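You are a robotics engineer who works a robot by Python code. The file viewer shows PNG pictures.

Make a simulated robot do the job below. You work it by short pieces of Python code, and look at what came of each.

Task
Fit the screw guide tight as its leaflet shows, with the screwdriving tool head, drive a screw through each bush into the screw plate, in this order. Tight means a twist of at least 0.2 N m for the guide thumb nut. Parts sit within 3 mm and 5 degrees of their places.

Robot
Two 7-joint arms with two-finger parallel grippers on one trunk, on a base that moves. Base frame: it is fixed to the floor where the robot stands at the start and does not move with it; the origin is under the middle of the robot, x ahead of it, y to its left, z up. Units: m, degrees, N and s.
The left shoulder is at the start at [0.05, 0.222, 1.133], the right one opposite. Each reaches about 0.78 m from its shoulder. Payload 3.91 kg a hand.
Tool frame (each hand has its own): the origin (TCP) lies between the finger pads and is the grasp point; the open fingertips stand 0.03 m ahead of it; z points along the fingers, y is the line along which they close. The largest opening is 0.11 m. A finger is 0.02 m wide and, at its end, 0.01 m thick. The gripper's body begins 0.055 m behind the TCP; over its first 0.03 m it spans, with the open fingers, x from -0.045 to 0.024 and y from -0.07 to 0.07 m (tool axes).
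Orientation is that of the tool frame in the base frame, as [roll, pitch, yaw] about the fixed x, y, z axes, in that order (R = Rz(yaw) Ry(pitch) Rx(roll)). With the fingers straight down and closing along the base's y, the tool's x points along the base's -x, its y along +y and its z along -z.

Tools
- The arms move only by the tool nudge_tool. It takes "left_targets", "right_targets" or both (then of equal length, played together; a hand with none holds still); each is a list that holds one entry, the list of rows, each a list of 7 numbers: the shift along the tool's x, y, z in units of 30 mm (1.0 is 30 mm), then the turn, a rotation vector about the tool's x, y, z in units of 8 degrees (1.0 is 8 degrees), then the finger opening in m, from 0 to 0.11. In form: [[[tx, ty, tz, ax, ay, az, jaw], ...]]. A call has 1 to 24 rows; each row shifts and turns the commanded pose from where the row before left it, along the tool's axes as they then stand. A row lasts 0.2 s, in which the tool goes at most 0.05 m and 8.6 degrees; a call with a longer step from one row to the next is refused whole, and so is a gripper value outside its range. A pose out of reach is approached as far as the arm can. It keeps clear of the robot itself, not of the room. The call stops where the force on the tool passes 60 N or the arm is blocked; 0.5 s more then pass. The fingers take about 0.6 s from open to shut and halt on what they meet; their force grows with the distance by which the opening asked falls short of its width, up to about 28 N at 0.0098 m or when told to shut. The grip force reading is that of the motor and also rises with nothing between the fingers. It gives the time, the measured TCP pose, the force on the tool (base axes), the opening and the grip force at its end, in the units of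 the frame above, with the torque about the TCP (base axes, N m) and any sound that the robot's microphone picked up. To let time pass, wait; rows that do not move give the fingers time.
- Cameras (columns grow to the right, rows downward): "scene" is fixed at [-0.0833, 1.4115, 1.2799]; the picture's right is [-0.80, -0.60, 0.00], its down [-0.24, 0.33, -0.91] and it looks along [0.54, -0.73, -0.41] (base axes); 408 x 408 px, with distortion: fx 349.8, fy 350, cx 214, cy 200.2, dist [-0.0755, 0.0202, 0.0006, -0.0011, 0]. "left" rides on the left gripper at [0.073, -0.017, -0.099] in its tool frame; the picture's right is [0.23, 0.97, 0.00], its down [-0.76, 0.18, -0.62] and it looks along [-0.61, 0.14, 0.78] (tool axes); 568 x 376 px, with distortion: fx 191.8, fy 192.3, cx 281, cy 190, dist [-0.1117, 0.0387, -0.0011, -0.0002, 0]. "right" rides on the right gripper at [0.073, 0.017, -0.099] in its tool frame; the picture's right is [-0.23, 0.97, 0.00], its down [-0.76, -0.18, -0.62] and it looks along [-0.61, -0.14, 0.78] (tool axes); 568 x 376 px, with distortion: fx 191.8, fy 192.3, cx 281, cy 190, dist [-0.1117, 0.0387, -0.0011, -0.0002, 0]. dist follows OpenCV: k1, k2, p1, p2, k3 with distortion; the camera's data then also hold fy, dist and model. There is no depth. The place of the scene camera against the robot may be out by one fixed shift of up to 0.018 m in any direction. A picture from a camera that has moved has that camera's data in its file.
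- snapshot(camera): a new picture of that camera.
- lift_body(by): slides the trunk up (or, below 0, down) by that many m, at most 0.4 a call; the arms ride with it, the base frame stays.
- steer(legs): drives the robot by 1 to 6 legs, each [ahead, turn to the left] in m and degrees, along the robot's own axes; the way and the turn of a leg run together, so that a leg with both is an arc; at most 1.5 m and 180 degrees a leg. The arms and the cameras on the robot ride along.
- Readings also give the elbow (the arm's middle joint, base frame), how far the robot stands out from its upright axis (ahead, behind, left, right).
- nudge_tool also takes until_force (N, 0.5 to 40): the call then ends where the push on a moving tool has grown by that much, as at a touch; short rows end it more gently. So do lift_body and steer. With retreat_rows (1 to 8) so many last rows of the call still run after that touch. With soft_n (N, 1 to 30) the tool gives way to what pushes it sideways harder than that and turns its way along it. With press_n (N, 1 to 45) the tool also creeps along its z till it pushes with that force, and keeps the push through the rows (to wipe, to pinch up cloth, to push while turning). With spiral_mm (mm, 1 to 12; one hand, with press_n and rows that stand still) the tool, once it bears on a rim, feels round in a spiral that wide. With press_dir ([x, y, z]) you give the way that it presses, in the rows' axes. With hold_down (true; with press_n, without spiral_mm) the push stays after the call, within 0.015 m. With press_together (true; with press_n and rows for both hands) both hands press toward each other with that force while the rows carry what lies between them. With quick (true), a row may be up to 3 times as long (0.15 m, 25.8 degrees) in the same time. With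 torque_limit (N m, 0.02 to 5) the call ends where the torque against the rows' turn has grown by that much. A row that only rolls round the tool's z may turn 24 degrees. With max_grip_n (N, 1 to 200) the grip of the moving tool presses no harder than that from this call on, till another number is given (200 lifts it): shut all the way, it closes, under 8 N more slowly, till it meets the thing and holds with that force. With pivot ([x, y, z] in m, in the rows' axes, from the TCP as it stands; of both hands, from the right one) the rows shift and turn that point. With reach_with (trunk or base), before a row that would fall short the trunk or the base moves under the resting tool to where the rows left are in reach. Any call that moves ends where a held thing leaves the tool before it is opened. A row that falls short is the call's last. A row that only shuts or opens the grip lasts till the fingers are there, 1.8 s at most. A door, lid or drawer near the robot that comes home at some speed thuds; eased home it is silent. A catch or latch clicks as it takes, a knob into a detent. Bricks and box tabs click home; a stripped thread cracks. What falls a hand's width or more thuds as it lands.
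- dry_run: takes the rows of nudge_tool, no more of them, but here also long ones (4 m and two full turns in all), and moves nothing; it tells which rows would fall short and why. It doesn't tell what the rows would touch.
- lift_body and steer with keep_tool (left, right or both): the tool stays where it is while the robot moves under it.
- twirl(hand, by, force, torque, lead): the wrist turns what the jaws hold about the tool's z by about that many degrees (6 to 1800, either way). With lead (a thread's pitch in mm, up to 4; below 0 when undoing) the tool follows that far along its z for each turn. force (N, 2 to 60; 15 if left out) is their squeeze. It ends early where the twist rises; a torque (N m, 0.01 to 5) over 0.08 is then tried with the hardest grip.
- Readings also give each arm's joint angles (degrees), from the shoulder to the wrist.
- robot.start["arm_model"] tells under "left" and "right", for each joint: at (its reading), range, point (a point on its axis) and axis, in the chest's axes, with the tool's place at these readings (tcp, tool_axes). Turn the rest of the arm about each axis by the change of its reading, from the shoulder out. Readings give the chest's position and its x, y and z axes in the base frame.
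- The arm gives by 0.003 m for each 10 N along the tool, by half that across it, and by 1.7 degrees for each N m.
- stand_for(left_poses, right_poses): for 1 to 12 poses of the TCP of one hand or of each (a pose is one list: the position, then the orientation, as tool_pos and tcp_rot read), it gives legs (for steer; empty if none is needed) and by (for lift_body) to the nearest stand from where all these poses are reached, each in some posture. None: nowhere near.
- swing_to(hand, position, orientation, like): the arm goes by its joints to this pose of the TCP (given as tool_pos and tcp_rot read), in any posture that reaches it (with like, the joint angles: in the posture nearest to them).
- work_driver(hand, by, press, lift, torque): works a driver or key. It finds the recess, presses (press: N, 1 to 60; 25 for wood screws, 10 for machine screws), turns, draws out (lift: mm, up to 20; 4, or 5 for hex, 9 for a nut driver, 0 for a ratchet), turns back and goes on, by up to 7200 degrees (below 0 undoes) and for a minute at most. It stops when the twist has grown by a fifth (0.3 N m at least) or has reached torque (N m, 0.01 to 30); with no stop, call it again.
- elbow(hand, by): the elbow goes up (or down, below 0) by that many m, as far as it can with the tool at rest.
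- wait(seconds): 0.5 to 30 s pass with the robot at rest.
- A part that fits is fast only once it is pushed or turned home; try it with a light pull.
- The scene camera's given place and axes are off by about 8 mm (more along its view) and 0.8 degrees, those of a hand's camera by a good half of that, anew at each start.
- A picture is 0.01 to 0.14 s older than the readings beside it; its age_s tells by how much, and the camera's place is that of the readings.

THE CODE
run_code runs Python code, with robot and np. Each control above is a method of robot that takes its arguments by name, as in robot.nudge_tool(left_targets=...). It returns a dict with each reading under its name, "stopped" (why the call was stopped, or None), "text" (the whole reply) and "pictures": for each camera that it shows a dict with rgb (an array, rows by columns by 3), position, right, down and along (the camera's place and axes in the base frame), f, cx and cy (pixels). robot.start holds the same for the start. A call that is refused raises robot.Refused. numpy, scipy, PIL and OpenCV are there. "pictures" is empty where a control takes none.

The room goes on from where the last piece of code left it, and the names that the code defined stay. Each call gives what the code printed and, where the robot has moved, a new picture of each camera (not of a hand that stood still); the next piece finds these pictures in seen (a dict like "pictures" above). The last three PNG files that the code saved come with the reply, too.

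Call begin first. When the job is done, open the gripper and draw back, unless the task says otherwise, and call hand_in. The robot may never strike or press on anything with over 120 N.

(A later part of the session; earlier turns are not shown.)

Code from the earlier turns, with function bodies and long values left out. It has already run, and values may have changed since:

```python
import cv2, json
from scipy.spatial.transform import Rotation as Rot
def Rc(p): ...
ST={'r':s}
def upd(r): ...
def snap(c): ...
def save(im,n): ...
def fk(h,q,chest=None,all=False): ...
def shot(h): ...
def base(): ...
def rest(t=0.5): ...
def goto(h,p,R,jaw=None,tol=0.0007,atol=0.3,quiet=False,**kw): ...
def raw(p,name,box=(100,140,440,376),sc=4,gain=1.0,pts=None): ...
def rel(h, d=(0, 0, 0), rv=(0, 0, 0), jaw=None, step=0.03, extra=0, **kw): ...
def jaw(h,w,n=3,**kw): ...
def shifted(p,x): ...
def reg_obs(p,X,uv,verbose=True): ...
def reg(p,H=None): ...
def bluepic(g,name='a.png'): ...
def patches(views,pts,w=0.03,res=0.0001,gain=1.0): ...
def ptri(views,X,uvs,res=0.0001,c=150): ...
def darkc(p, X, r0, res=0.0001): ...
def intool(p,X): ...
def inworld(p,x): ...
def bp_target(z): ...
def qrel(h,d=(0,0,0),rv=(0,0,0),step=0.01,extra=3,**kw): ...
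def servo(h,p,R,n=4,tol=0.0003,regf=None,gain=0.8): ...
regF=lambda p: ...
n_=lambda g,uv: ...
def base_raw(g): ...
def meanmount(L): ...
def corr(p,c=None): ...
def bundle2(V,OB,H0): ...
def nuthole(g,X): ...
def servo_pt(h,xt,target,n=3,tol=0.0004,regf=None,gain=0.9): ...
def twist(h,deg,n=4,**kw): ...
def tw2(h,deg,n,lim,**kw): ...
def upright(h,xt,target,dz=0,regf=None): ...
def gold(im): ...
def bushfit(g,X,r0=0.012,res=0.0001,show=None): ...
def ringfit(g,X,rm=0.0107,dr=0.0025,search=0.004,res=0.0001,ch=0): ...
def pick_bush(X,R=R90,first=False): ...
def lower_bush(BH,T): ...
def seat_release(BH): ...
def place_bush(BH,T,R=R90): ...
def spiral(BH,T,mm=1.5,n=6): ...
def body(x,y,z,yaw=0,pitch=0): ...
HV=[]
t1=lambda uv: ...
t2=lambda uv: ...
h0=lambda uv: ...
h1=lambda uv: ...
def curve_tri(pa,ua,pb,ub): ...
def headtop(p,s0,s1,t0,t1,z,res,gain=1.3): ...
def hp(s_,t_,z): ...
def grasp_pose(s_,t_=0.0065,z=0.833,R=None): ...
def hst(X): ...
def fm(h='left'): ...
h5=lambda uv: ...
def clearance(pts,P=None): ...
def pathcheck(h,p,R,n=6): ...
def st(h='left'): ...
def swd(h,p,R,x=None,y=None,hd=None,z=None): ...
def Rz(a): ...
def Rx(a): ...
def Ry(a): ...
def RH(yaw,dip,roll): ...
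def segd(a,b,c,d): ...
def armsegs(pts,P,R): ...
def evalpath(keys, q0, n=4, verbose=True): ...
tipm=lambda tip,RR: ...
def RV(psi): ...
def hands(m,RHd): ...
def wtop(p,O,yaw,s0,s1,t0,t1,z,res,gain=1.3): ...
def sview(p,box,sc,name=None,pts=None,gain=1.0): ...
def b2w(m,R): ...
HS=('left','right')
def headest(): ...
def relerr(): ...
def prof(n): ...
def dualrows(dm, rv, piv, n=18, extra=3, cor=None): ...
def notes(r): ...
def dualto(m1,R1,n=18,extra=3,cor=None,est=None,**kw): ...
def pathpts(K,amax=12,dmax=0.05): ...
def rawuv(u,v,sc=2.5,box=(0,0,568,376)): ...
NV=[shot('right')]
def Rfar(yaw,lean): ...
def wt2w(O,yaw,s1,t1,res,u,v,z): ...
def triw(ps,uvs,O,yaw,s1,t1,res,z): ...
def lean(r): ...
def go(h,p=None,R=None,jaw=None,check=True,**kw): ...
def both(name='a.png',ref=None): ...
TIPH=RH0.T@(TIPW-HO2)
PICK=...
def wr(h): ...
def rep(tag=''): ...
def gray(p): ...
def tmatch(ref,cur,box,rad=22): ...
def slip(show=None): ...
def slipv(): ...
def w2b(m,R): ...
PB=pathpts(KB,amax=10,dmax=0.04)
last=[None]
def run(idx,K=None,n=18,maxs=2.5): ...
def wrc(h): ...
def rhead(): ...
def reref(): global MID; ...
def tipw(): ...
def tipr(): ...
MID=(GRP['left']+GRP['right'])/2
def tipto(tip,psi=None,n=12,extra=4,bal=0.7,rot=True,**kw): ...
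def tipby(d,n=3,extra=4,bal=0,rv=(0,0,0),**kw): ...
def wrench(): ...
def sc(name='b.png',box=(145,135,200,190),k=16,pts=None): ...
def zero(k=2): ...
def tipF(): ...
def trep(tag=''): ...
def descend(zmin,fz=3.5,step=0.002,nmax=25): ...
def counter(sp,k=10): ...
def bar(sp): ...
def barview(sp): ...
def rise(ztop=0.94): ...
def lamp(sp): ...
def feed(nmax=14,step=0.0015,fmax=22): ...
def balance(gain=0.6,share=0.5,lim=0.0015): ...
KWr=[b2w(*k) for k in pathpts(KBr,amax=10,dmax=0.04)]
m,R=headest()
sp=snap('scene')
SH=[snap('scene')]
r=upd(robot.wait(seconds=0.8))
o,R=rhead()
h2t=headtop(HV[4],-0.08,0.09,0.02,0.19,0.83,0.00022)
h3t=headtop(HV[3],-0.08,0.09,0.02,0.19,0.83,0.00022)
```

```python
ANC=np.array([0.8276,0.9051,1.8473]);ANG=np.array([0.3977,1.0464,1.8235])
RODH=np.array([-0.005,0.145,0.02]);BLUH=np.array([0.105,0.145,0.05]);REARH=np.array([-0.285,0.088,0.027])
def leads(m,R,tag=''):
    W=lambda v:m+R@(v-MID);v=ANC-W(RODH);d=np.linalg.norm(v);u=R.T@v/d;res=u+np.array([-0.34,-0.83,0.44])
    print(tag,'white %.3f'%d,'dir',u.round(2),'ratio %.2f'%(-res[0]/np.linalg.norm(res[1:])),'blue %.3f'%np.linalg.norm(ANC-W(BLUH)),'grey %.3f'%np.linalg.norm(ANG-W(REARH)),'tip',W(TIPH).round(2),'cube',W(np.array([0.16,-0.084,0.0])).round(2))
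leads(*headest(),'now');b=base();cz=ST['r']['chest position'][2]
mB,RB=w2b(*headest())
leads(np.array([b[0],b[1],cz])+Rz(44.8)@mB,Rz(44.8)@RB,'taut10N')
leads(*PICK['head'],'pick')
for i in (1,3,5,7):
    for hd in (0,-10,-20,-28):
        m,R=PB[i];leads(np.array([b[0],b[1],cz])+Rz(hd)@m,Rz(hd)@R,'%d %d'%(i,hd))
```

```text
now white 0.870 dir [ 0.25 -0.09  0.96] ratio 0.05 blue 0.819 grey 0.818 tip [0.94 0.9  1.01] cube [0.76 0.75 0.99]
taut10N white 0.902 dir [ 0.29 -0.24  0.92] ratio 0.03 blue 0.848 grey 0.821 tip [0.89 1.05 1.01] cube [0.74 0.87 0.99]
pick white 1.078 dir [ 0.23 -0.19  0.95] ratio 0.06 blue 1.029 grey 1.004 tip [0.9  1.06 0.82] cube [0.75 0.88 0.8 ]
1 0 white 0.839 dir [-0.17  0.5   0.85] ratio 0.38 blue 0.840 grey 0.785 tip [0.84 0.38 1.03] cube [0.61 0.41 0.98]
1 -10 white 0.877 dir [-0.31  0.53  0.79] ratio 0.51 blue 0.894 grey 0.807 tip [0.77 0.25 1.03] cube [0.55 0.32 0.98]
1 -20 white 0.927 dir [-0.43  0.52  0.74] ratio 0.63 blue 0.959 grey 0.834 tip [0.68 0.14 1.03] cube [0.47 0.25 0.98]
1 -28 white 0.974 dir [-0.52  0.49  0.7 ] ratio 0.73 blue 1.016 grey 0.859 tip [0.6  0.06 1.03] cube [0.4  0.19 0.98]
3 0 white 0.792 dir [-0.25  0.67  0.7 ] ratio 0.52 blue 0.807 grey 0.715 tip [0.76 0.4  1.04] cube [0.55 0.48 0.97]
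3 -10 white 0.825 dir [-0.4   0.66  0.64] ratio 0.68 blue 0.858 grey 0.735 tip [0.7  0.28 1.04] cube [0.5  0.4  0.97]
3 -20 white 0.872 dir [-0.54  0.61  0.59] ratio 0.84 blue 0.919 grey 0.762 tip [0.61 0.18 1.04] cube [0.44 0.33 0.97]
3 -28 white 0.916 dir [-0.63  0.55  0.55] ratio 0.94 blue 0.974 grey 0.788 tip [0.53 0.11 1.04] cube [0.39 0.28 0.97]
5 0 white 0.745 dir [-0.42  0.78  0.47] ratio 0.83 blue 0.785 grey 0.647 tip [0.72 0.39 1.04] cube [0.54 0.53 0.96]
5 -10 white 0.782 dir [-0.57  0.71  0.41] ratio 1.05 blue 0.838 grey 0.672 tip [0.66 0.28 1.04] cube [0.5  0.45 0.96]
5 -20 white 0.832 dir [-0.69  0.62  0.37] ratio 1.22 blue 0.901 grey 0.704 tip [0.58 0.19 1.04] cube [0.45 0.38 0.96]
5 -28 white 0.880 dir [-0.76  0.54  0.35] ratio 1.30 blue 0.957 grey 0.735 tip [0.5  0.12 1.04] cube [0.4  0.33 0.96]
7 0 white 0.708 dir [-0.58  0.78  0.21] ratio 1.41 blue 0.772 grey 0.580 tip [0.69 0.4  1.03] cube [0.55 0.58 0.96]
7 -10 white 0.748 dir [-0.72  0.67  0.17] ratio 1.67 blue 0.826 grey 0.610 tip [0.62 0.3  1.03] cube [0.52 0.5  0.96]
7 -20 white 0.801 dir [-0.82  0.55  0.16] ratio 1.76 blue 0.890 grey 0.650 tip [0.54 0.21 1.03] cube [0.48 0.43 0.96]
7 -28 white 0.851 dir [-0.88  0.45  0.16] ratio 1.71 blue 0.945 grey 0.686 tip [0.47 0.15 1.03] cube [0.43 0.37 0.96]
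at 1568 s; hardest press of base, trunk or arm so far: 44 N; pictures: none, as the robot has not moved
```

```python
def turn(a,tag='e'):
    r=upd(robot.steer(legs=[[0,float(a)]],until_force=20));s=(r['stopped'],notes(r))
    r=upd(robot.wait(seconds=0.8));print(base(),*s);rep(tag);leads(*headest(),'   ');print('   ',*slipv()[:2],'clr',[round(clearance(*[fk(h,np.array(r[h+'_joint angles']),all=True)[k] for k in (2,0)]),3) for h in HS])
    return np.linalg.norm(wr('left')[0]+wr('right')[0]-[0,0,-35])
turn(-11);turn(-11);reref()
KW2=[b2w(np.array(m)+[0,0,0.012],R) for m,R in PB[:6]];last[0]=None
run(range(0,5),KW2)
sp=snap('scene');sview(sp,(90,60,230,190),9,'b.png',gain=1.2);
```

```text
[0.0733, 0.7048, 23.8] None []
e l F[ -1.8  -0.4 -18. ] M[ 0.08 -0.09 -0.08] w37.9 | r F[  1.5   0.9 -16.8] M[-0.39  0.18 -0.08] w28.8 | tot [  0.1  -0.3 -34.8] com [12. 56. 39.] tip [0.9652 0.7306 1.0133] rel [-1.6 -1.9 -0.3] [ 0.6 -1.7 -0.1]  
    white 0.856 dir [0.17 0.06 0.98] ratio 0.10 blue 0.814 grey 0.823 tip [0.97 0.73 1.01] cube [0.75 0.62 0.99]
    [-1.39  1.16  0.79] [ 0.45 -0.33  0.94] clr [np.float64(0.105), np.float64(0.383)]
[0.0692, 0.705, 12.5] None []
e l F[ -1.7  -1.1 -18. ] M[-0.   -0.08 -0.22] w37.9 | r F[  1.4   2.3 -16.8] M[-0.37  0.09 -0.13] w28.8 | tot [  0.3   0.5 -34.8] com [ 9. 58. 39.] tip [0.9512 0.5561 1.013 ] rel [-1.9 -1.2 -1.9] [ 0.7 -2.   0. ]  
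    white 0.863 dir [0.06 0.19 0.98] ratio 0.18 blue 0.834 grey 0.834 tip [0.95 0.56 1.01] cube [0.72 0.49 0.99]
    [-1.19  1.02  0.82] [ 0.55 -0.37  0.92] clr [np.float64(0.146), np.float64(0.371)]
left grip in head frame [-84.2  87.1  44.5] [ 6.5 -4.3  0.7]
0 l F[ -1.   -1.2 -18.5] M[ 0.25 -0.11 -0.  ] w37.5 | r F[  1.9  -2.3 -16.6] M[-0.65  0.25 -0.01] w28.8 | tot [  0.1  -0.  -35.3] com [12. 60. 39.] tip [0.9205 0.5579 1.0297] rel [-0.6  1.2 -0.6] [-0.3 -0.1 -0. ]  
    slip [-1.87  0.22  0.78] [ 0.54 -0.78  0.92] q [ 92   0 -91  68  80 -91  21] [  92   32  -95   60   96  -82 -105]
1 l F[ -0.2  -3.8 -17.8] M[ 0.04 -0.16 -0.09] w37.5 | r F[  2.2  -3.1 -16.4] M[-0.48  0.16 -0.1 ] w28.8 | tot [  0.4   0.4 -34.9] com [10. 60. 38.] tip [0.8823 0.5547 1.0371] rel [ 2.3  1.1 -0.2] [-0.9  0.1  0. ]  
    slip [-1.33  0.06  0.81] [ 0.69 -0.8   0.93] q [ 96   5 -93  78  78 -94  20] [ 94  39 -96  76  97 -75 -92]
2 l F[  1.9  -5.  -16.5] M[-0.03 -0.2  -0.01] w37.5 | r F[  1.4  -6.4 -16.4] M[-0.51  0.13  0.08] w28.8 | tot [ -0.1  -0.2 -35. ] com [12. 61. 35.] tip [0.8448 0.5537 1.0455] rel [ 0.6  1.6 -0. ] [-1.1  0.1  0. ]  
    slip [-1.91 -0.73  0.78] [ 0.78 -0.7   0.93] q [ 99   9 -94  88  75 -97  19] [ 92  45 -94  90  92 -69 -78]
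3 l F[  5.6  -8.6 -15.4] M[-0.1  -0.13  0.04] w37.5 | r F[ -1.   -5.5 -16.2] M[-0.56 -0.09 -0.07] w28.8 | tot [  0.1   0.4 -34.9] com [10. 62. 33.] tip [0.8022 0.5519 1.0456] rel [1.6 1.9 0.3] [-1.4  0.5  0.1]  
    slip [-1.75 -0.78  0.79] [ 1.07 -0.65  0.92] q [103  13 -96  96  73 -99  16] [ 91  49 -93 102  86 -63 -62]
4 l F[  1.4  -8.1 -14.8] M[-0.13 -0.11  0.15] w37.5 | r F[  5.7  -9.9 -14.3] M[-0.49  0.01 -0.12] w28.8 | tot [  0.2  -0.1 -35. ] com [10. 62. 30.] tip [0.788  0.5461 1.0484] rel [-0.   1.5  2.1] [-1.4  0.2 -0. ]  
    slip [-1.43 -0.87  0.81] [ 1.06 -0.73  0.92] q [ 107   12  -98   98   70 -101   12] [ 89  52 -92 108  80 -56 -52]
at 1598 s; hardest press of base, trunk or arm so far: 44 N; pictures: scene, right, left, a.png, b.png
```

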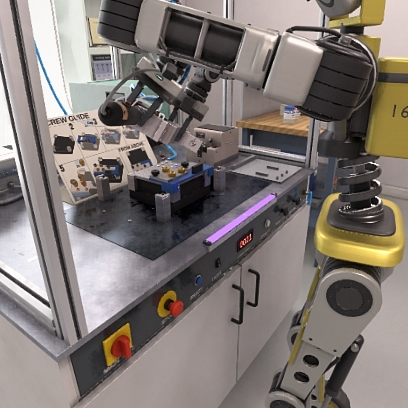

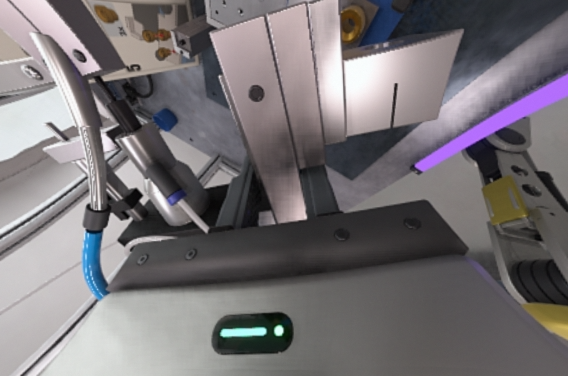

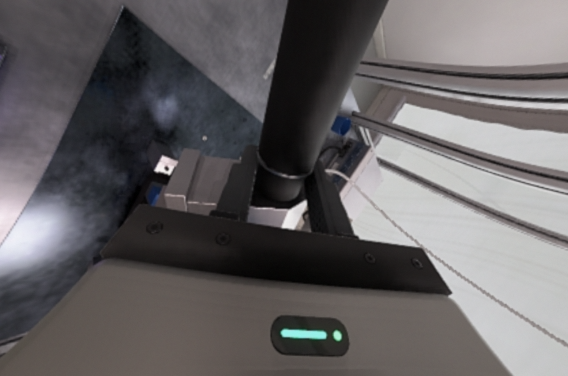

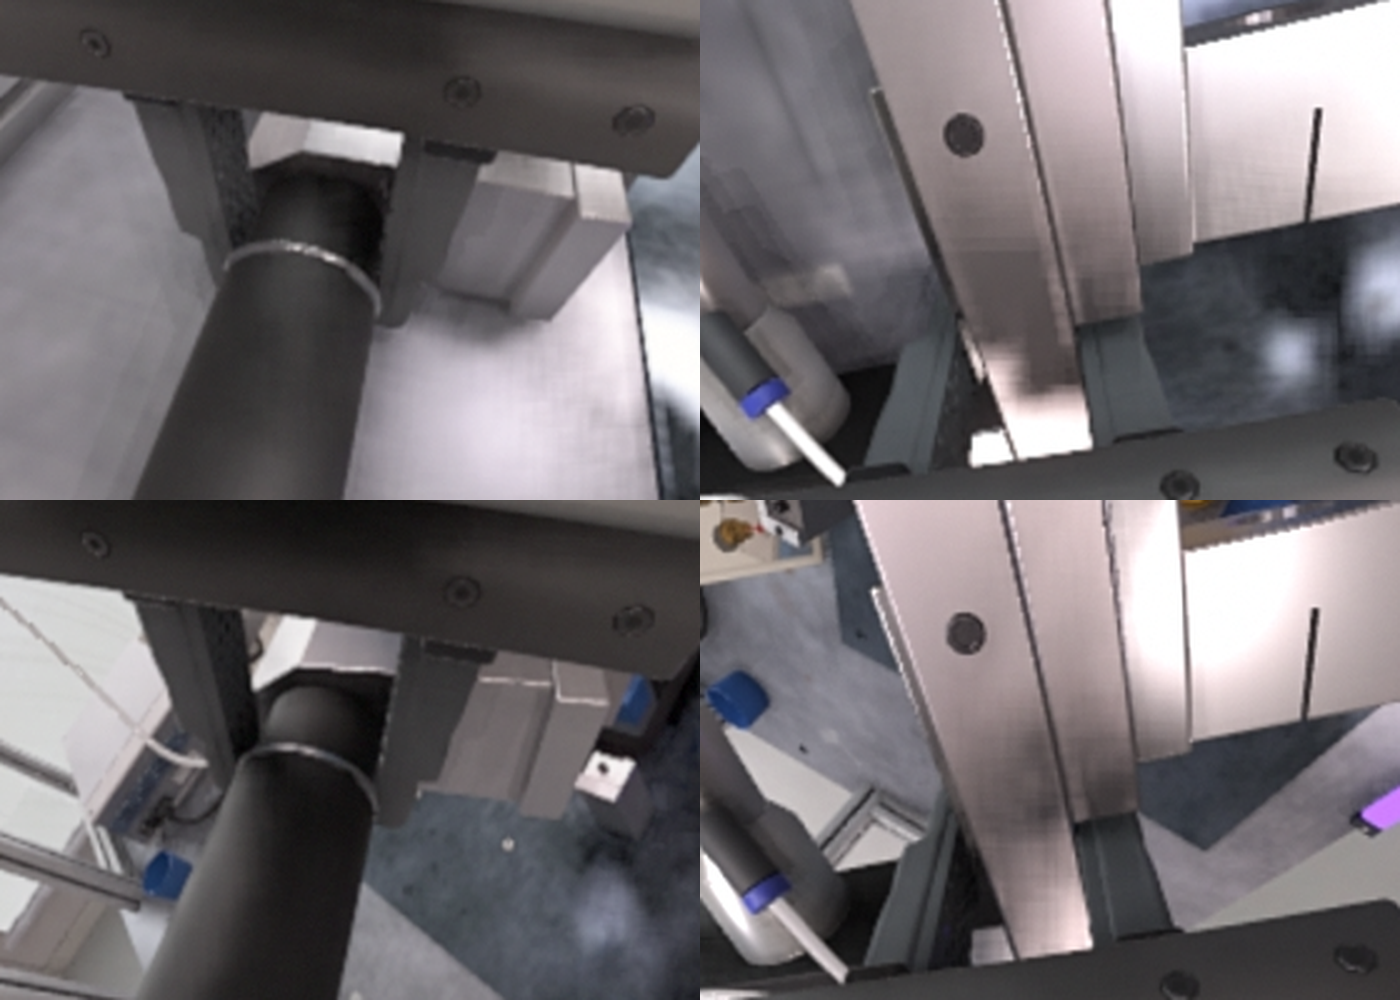

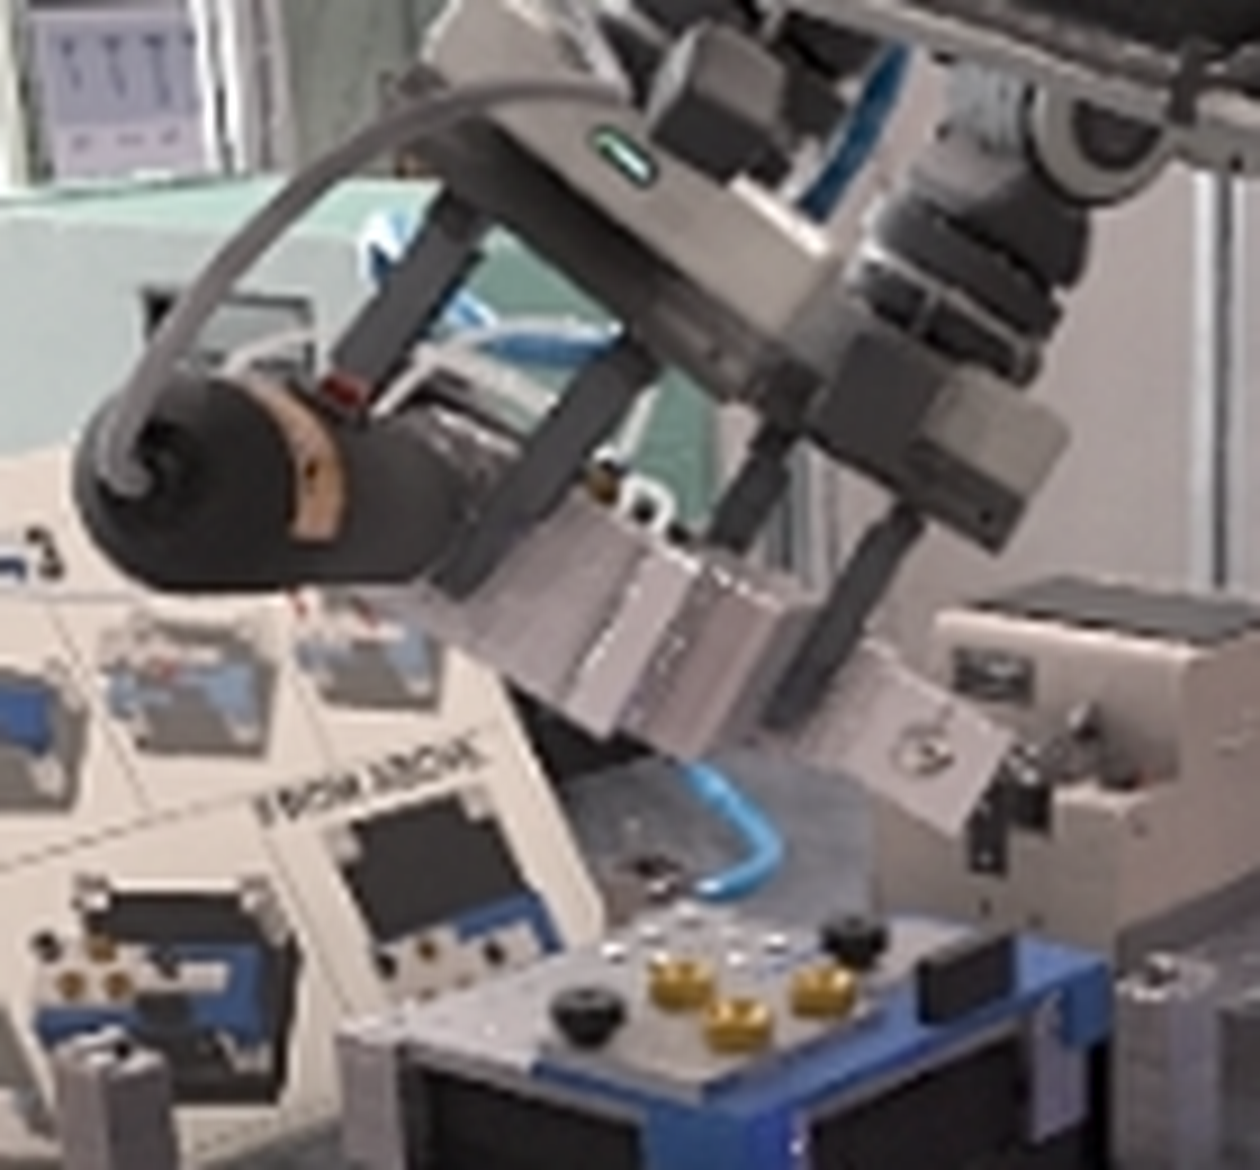

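```python
LW=[]
def lw(): 
    g=shot('left');LW.append(raw(g,None,box=(60,60,300,260),sc=3,gain=1.2))
lw()
for a in (-12,-11,-9,-6):
    e=turn(a);lw()
    if e>2.5: break
save(np.vstack([np.hstack(LW[:3]),np.hstack((LW[3:]+[LW[-1]*0]*3)[:3])]),'a.png')
```

```text
[0.071, 0.7036, 0.9] None []
e l F[  4.3  -9.9 -14.9] M[-0.18 -0.06 -0.02] w37.5 | r F[  2.4  -8.5 -14.9] M[-0.47 -0.08 -0.12] w28.8 | tot [ -0.2   0.5 -35.6] com [11. 62. 31.] tip [0.7404 0.4029 1.0475] rel [-0.7  1.3  1.8] [-1.6  0.4  0.1]  
    white 0.757 dir [-0.32  0.74  0.59] ratio 0.64 blue 0.783 grey 0.668 tip [0.74 0.4  1.05] cube [0.54 0.51 0.97]
    [-1.33 -0.83  0.82] [ 1.22 -0.75  0.91] clr [np.float64(0.134), np.float64(0.181)]
[0.0705, 0.7054, -10.4] None []
e l F[  4.1 -10.2 -14.9] M[-0.13 -0.09 -0.11] w37.5 | r F[  3.   -8.  -14.2] M[-0.45  0.03 -0.16] w28.8 | tot [ -0.1  -0.1 -35.1] com [12. 61. 31.] tip [0.669  0.2809 1.0472] rel [-0.6 -0.4 -0.3] [-1.5  0.4 -0. ]  
    white 0.795 dir [-0.49  0.7   0.52] ratio 0.86 blue 0.841 grey 0.691 tip [0.67 0.28 1.05] cube [0.49 0.42 0.97]
    [-1.36 -0.8   0.85] [ 1.19 -0.77  0.92] clr [np.float64(0.201), np.float64(0.186)]
[0.0719, 0.7053, -19.2] None []
e l F[  4.  -10.4 -14.6] M[-0.14 -0.18 -0.13] w37.5 | r F[  2.9  -8.  -14.5] M[-0.44 -0.06 -0.08] w28.8 | tot [ -0.3   0.2 -35. ] com [ 8. 60. 31.] tip [0.597  0.1945 1.0452] rel [-0.1  1.9  0.6] [-1.5  0.6  0.1]  
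    white 0.839 dir [-0.61  0.63  0.48] ratio 1.01 blue 0.897 grey 0.718 tip [0.6  0.19 1.05] cube [0.45 0.36 0.97]
    [-1.56 -1.01  0.82] [ 1.07 -0.79  0.93] clr [np.float64(0.241), np.float64(0.213)]
[0.0687, 0.7032, -25.1] None []
e l F[  4.8 -10.9 -14.4] M[-0.1  -0.16 -0.19] w37.5 | r F[  2.2  -7.  -14.5] M[-0.5  -0.04 -0.11] w28.8 | tot [  0.    0.2 -34.7] com [10. 60. 31.] tip [0.5381 0.1425 1.0441] rel [ 1.5  1.  -0.1] [-1.5  0.5 -0.1]  
    white 0.873 dir [-0.68  0.58  0.45] ratio 1.10 blue 0.939 grey 0.739 tip [0.54 0.14 1.04] cube [0.41 0.33 0.97]
    [-1.59 -1.05  0.82] [ 1.12 -0.76  0.93] clr [np.float64(0.26), np.float64(0.221)]
at 1610 s; hardest press of base, trunk or arm so far: 44 N; pictures: scene, right, left
```

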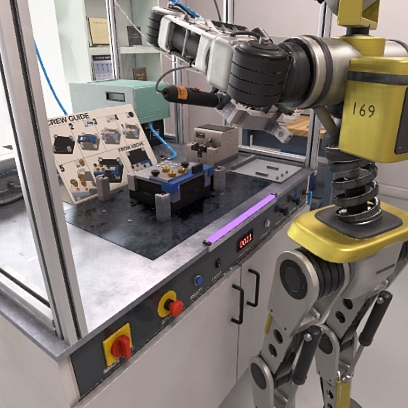

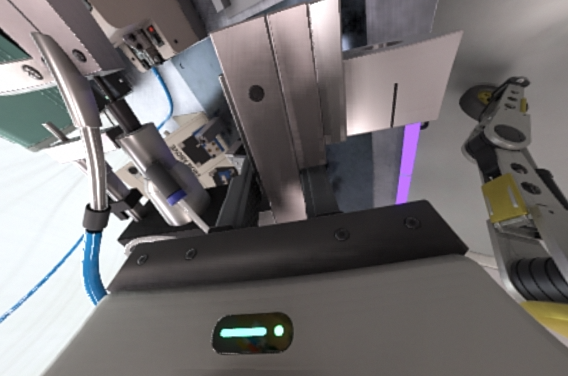

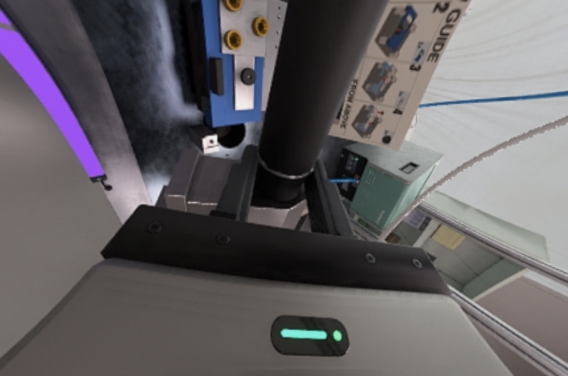

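View a.png

```text
The path a.png is not an absolute path, it should start with `/`. Maybe you meant /a.png?
```

```python
save(np.vstack([np.hstack(LW[:3]),np.hstack((LW[3:]+[LW[-1]*0]*3)[:3])]),'d.png')
g=shot('left');raw(g,'e.png',box=(0,40,330,300),sc=5,gain=1.3);
```

```text
at 1610 s; hardest press of base, trunk or arm so far: 44 N; pictures: e.png
```

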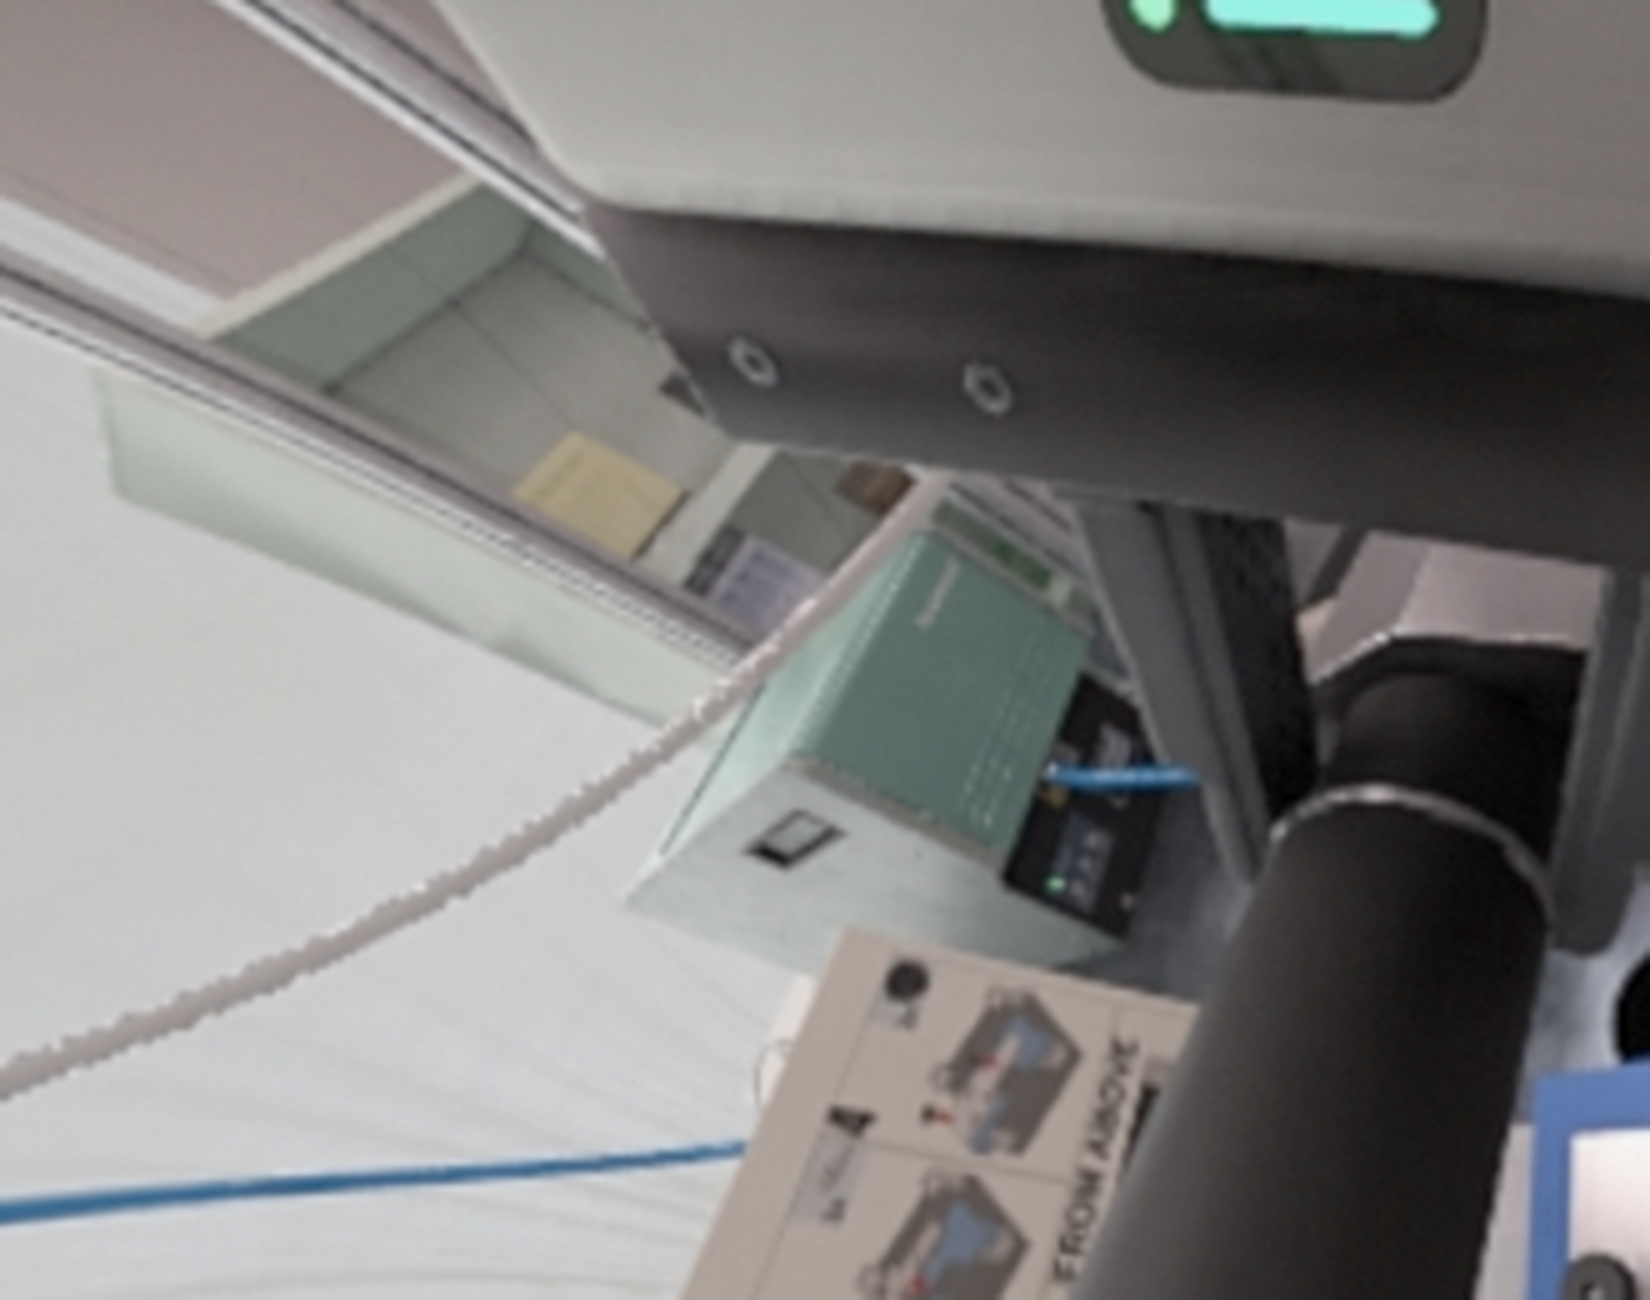

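```python
im=np.vstack([np.hstack(LW[:3]),np.hstack((LW[3:]+[LW[-1]*0]*3)[:3])]);save(cv2.resize(im,None,fx=0.8,fy=0.8,interpolation=cv2.INTER_AREA),'d.png')
```

```text
at 1610 s; hardest press of base, trunk or arm so far: 44 N; pictures: d.png
```

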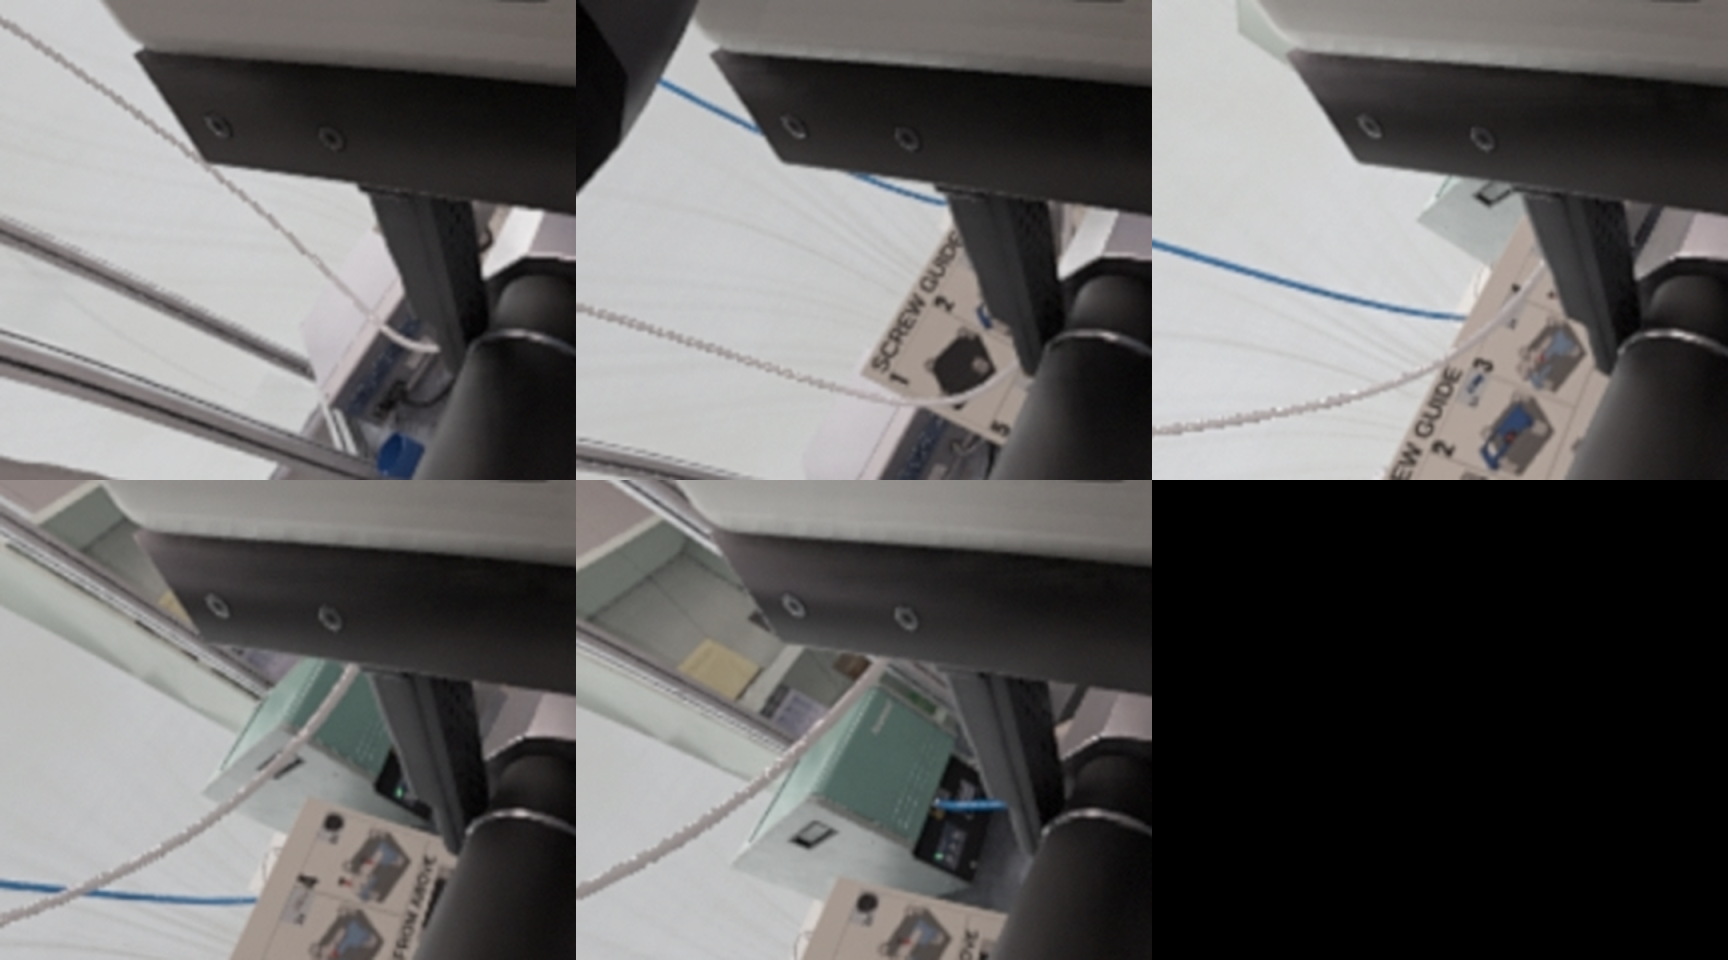

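```python
turn(11);reref()
KL=[w2b(*headest()),((0.50,-0.10,-0.19),RH(-55,0,0))]
KW3=[b2w(*k) for k in pathpts(KL,amax=10,dmax=0.04)];print(len(KW3));last[0]=None
for k in KW3: leads(*k)
run(range(len(KW3)),KW3);LW=[];lw();save(LW[0],'d.png')
sp=snap('scene');sview(sp,(130,60,290,190),8,'b.png',gain=1.2);
```

```text
[0.0714, 0.7024, -14.0] None []
e l F[  2.5 -10.7 -14.9] M[-0.08 -0.15 -0.25] w37.5 | r F[  4.4  -7.3 -14.3] M[-0.51  0.02 -0.15] w28.8 | tot [ -0.1   0.3 -34.9] com [ 9. 61. 31.] tip [0.6364 0.2414 1.0424] rel [0.  1.3 0.2] [-1.6  0.6  0.1]  
    white 0.816 dir [-0.55  0.67  0.5 ] ratio 0.94 blue 0.868 grey 0.703 tip [0.64 0.24 1.04] cube [0.47 0.4  0.97]
    [-1.44 -0.7   0.84] [ 1.22 -0.78  0.92] clr [np.float64(0.22), np.float64(0.202)]
left grip in head frame [-84.3  85.8  44.3] [ 8.1 -4.9  0.6]
4
 white 0.842 dir [-0.48  0.61  0.62] ratio 0.76 blue 0.883 grey 0.737 tip [0.65 0.23 1.04] cube [0.46 0.37 0.97]
 white 0.869 dir [-0.42  0.54  0.73] ratio 0.63 blue 0.899 grey 0.772 tip [0.66 0.22 1.04] cube [0.46 0.34 0.98]
 white 0.897 dir [-0.35  0.45  0.82] ratio 0.53 blue 0.918 grey 0.807 tip [0.67 0.22 1.03] cube [0.46 0.32 0.99]
 white 0.926 dir [-0.29  0.35  0.89] ratio 0.45 blue 0.938 grey 0.840 tip [0.68 0.21 1.03] cube [0.46 0.3  1.  ]
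0 l F[  3.4  -5.8 -16.4] M[-0.1  -0.14  0.18] w37.5 | r F[  1.5  -7.8 -15.5] M[-0.42  0.04  0.06] w28.8 | tot [  0.    0.2 -35.1] com [ 9. 60. 34.] tip [0.6485 0.2329 1.0417] rel [-0.7 -0.3 -0.9] [-0.3  0.4 -0.1]  
    slip [-1.56 -0.96  0.81] [ 1.32 -0.76  0.91] q [102  13 -95  96  72 -98  14] [ 90  50 -92 102  86 -64 -61]
1 l F[  4.2  -5.5 -17. ] M[-0.04 -0.15 -0.01] w37.5 | r F[ -1.   -3.9 -16.9] M[-0.53  0.01  0.13] w28.8 | tot [  0.1   0.2 -35.4] com [ 9. 61. 36.] tip [0.6589 0.2249 1.0364] rel [ 0.  -0.5  0.1] [-0.2  0.1  0.2]  
    slip [-1.55 -1.15  0.81] [ 1.09 -0.73  0.91] q [ 98  13 -93  93  75 -96  16] [ 92  47 -93  96  90 -72 -68]
2 l F[ -1.5  -2.  -17.4] M[-0.02 -0.12 -0.21] w37.5 | r F[  3.2  -2.7 -17.4] M[-0.46 -0.01  0.11] w28.8 | tot [  0.3  -0.2 -35.2] com [10. 59. 39.] tip [0.6719 0.2168 1.0338] rel [-0.5 -1.6  1. ] [-0.5 -0.4 -0.3]  
    slip [-0.77 -1.28  0.76] [ 0.88 -0.72  0.92] q [ 93  13 -91  90  77 -92  18] [ 93  42 -95  89  92 -79 -75]
3 l F[  0.4   0.9 -17.3] M[ 0.02 -0.11 -0.05] w37.5 | r F[ -0.2  -0.5 -18.1] M[-0.48 -0.1   0.12] w28.8 | tot [  0.5  -0.1 -35.4] com [10. 58. 41.] tip [0.6842 0.2125 1.0258] rel [-0.8  1.3 -0.2] [-0.7 -0.2 -0.2]  
    slip [-1.87 -1.81  0.81] [ 0.83 -0.75  0.93] q [ 90  13 -90  88  81 -88  20] [ 94  37 -97  81  94 -87 -82]
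at 1632 s; hardest press of base, trunk or arm so far: 44 N; pictures: scene, right, left, a.png, d.png, b.png
```

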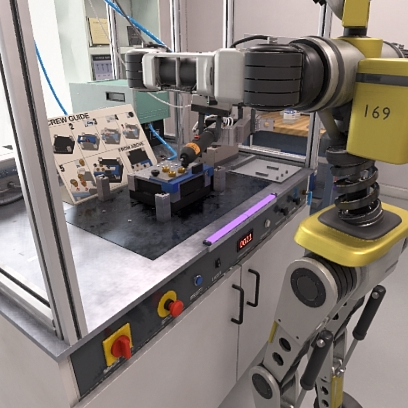

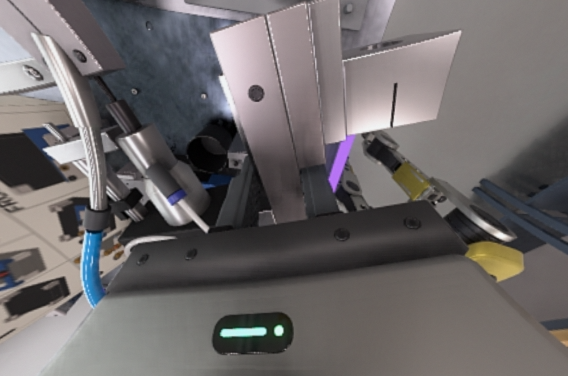

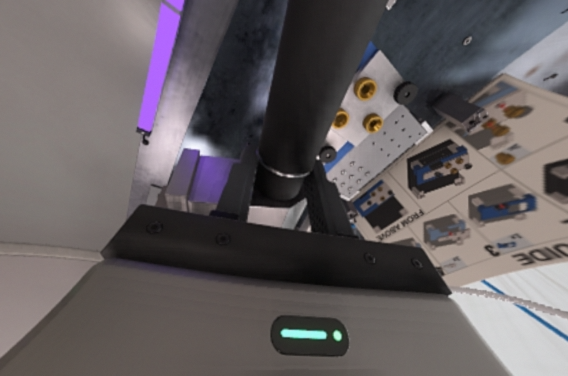

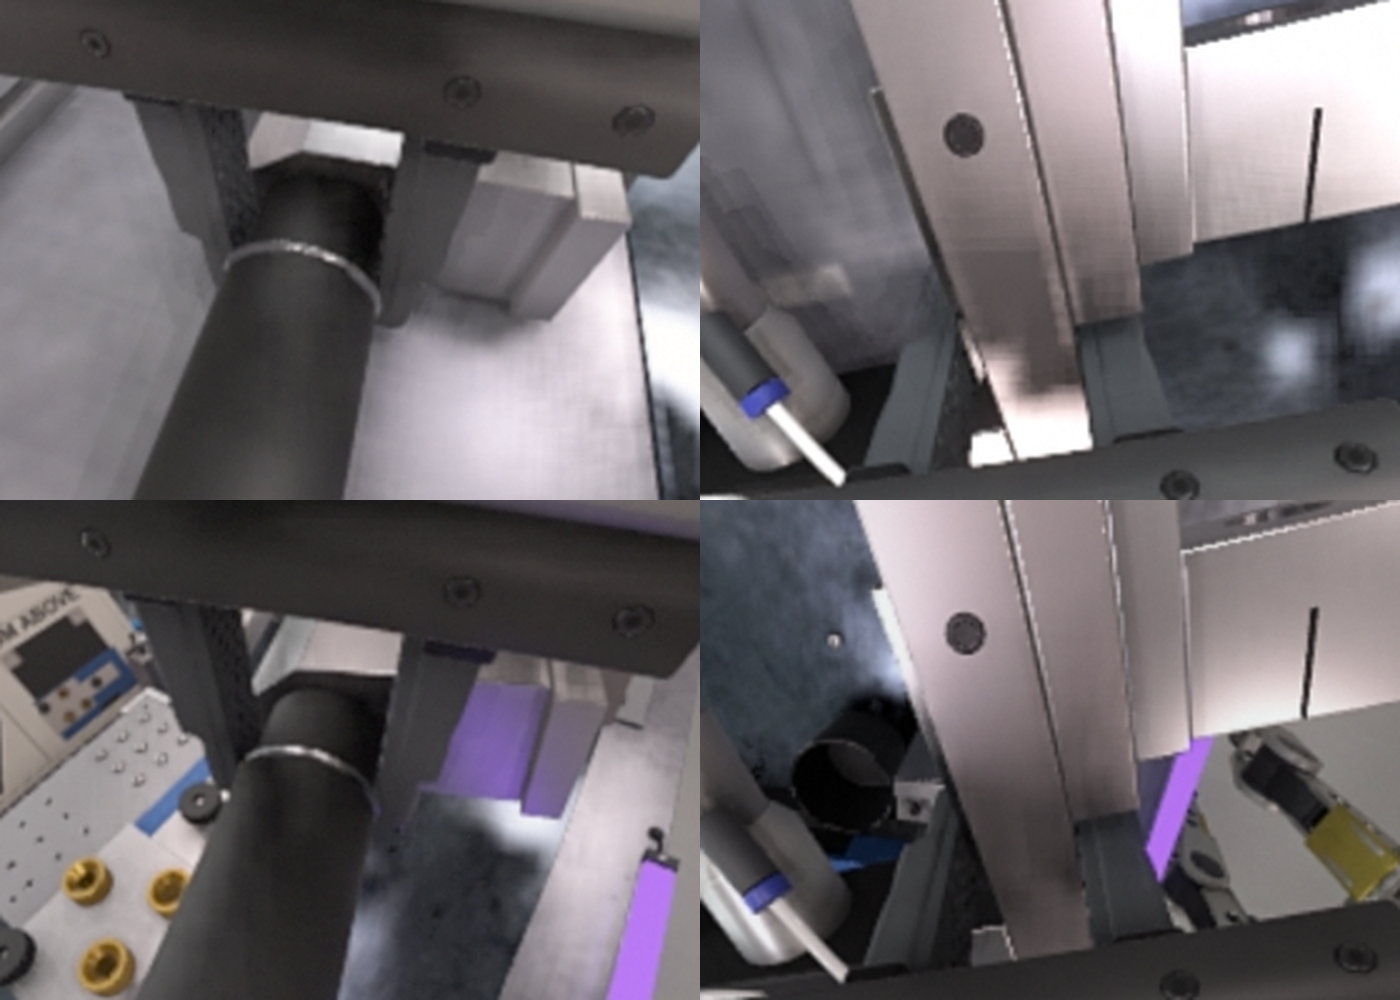

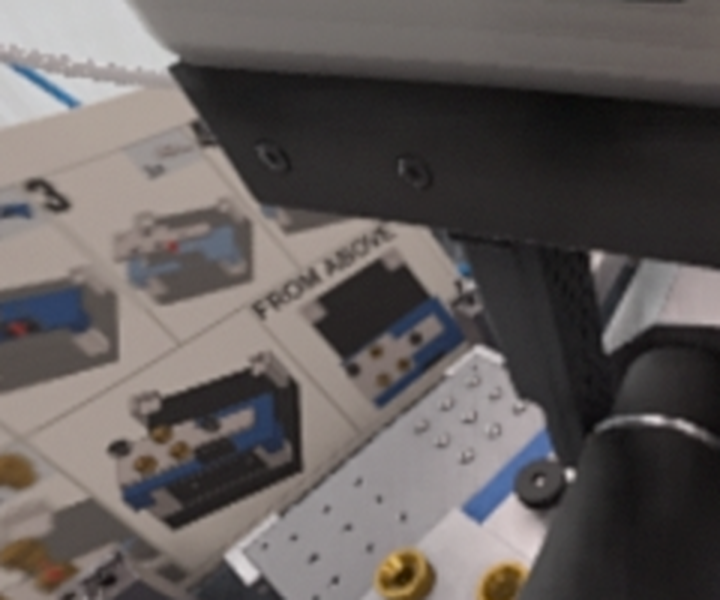

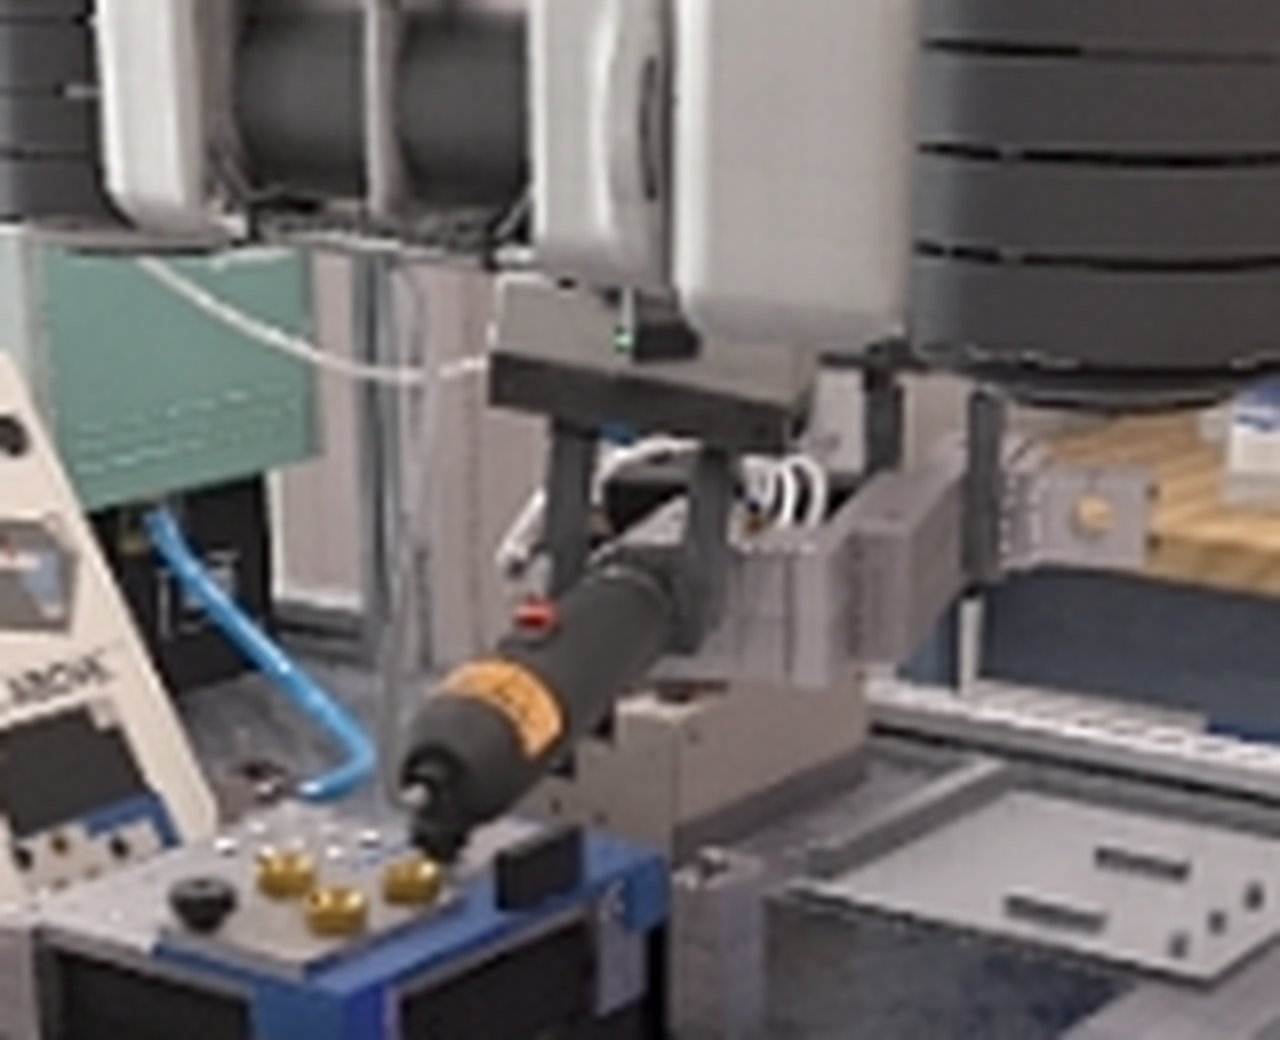

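```python
for a in (12,12,12):
    e=turn(a)
    if e>2.5: raise RuntimeError('pull')
reref()
KL=[w2b(*headest()),((0.568,-0.152,-0.215),RH(-44.5,0,0))]
KW3=[b2w(*k) for k in pathpts(KL,amax=10,dmax=0.045)];last[0]=None
run(range(len(KW3)),KW3)
e=turn(11)
sp=snap('scene');sview(sp,(30,80,190,220),8,'b.png',gain=1.2);
```

```text
[0.0726, 0.7012, -2.2] None []
e l F[  0.5  -0.7 -16.4] M[-0.02 -0.13 -0.06] w37.5 | r F[ -0.5   0.5 -18.8] M[-0.51 -0.12 -0.01] w28.8 | tot [ -0.2  -0.1 -35.2] com [13. 58. 41.] tip [0.7726 0.3499 1.026 ] rel [-1.  -0.5 -0.3] [-0.6  0.1 -0.1]  
    white 0.882 dir [-0.12  0.33  0.93] ratio 0.32 blue 0.875 grey 0.817 tip [0.77 0.35 1.03] cube [0.54 0.39 1.  ]
    [-2.13 -1.7   0.79] [ 0.91 -0.71  0.94] clr [np.float64(0.146), np.float64(0.218)]
[0.0695, 0.7023, 10.4] None []
e l F[ -0.3  -0.9 -18. ] M[ 0.04 -0.11 -0.15] w37.5 | r F[  0.3   1.1 -17.2] M[-0.42  0.21 -0.15] w28.8 | tot [  0.1   0.1 -35.2] com [14. 57. 41.] tip [0.8297 0.5042 1.0261] rel [ 1.4  1.4 -1.6] [-0.7 -0.1 -0.2]  
    white 0.856 dir [0.05 0.26 0.96] ratio 0.19 blue 0.829 grey 0.801 tip [0.83 0.5  1.03] cube [0.59 0.49 1.  ]
    [-1.93 -1.71  0.81] [ 0.86 -0.65  0.93] clr [np.float64(0.077), np.float64(0.284)]
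[0.0712, 0.7017, 21.7] None []
e l F[ -0.8  -1.2 -18.2] M[ 0.07 -0.07 -0.18] w37.5 | r F[  0.6   1.2 -17.2] M[-0.42  0.22 -0.12] w28.8 | tot [ -0.2   0.2 -35.4] com [15. 56. 41.] tip [0.8537 0.6645 1.0257] rel [-2.   0.2  0.2] [-0.5  0.1 -0.2]  
    white 0.853 dir [0.2  0.16 0.97] ratio 0.09 blue 0.808 grey 0.797 tip [0.85 0.66 1.03] cube [0.62 0.61 1.  ]
    [-2.15 -1.68  0.81] [ 0.83 -0.55  0.93] clr [np.float64(0.06), np.float64(0.368)]
left grip in head frame [-82.5  85.3  44.3] [ 8.6 -4.9  0.8]
0 l F[  0.3  -0.4 -17.5] M[-0.08 -0.12 -0.1 ] w37.5 | r F[ -0.1   0.4 -17.5] M[-0.24 -0.04 -0.24] w28.8 | tot [  0.   -0.2 -35. ] com [10. 54. 41.] tip [0.8885 0.6737 1.0179] rel [ 0.9 -0.1 -2.3] [-0.5 -0.   0.1]  
    slip [-2.03 -1.9   0.77] [ 0.79 -0.66  0.94] q [ 90   8 -90  80  80 -88  21] [ 92  35 -96  72  93 -86 -92]
1 l F[  0.4   0.3 -17.8] M[-0.   -0.25  0.09] w37.5 | r F[  0.1  -0.4 -17.8] M[-0.39  0.09  0.03] w28.8 | tot [  0.3  -0.3 -35.6] com [10. 56. 41.] tip [0.9221 0.6834 1.0069] rel [ 2.7 -1.  -2.7] [-0.5 -0.1  0.1]  
    slip [-1.46 -1.81  0.78] [ 0.78 -0.69  0.95] q [ 88   3 -90  71  79 -87  21] [  90   31  -95   60   93  -86 -103]
2 l F[  3.3  -0.2 -17.5] M[-0.03 -0.26 -0.01] w37.5 | r F[ -3.2   0.2 -17.6] M[-0.39  0.2   0.21] w28.8 | tot [  0.   -0.1 -35.1] com [14. 57. 41.] tip [0.9559 0.6929 1.0002] rel [ 2.6  0.7 -2.5] [-0.3  0.2  0.2]  
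    slip [-1.73 -2.05  0.78] [ 0.64 -0.88  0.95] q [ 87  -4 -90  60  78 -86  21] [  89   25  -94   44   92  -86 -116]
[0.0734, 0.7017, 33.3] None []
e l F[  1.4   0.1 -17.8] M[-0.05 -0.26 -0.11] w37.5 | r F[ -1.5   0.1 -17.3] M[-0.36  0.15  0.14] w28.8 | tot [ -0.1   0.1 -35.1] com [11. 58. 41.] tip [0.9407 0.8655 0.9988] rel [ 2.8  0.  -4.2] [ 0.  -0.   0.2]  
    white 0.877 dir [ 0.23 -0.05  0.97] ratio 0.06 blue 0.828 grey 0.824 tip [0.94 0.87 1.  ] cube [0.75 0.73 0.98]
    [-1.2  -1.86  0.78] [ 0.62 -0.82  0.94] clr [np.float64(0.105), np.float64(0.289)]
at 1657 s; hardest press of base, trunk or arm so far: 44 N; pictures: scene, right, left, a.png, b.png
```

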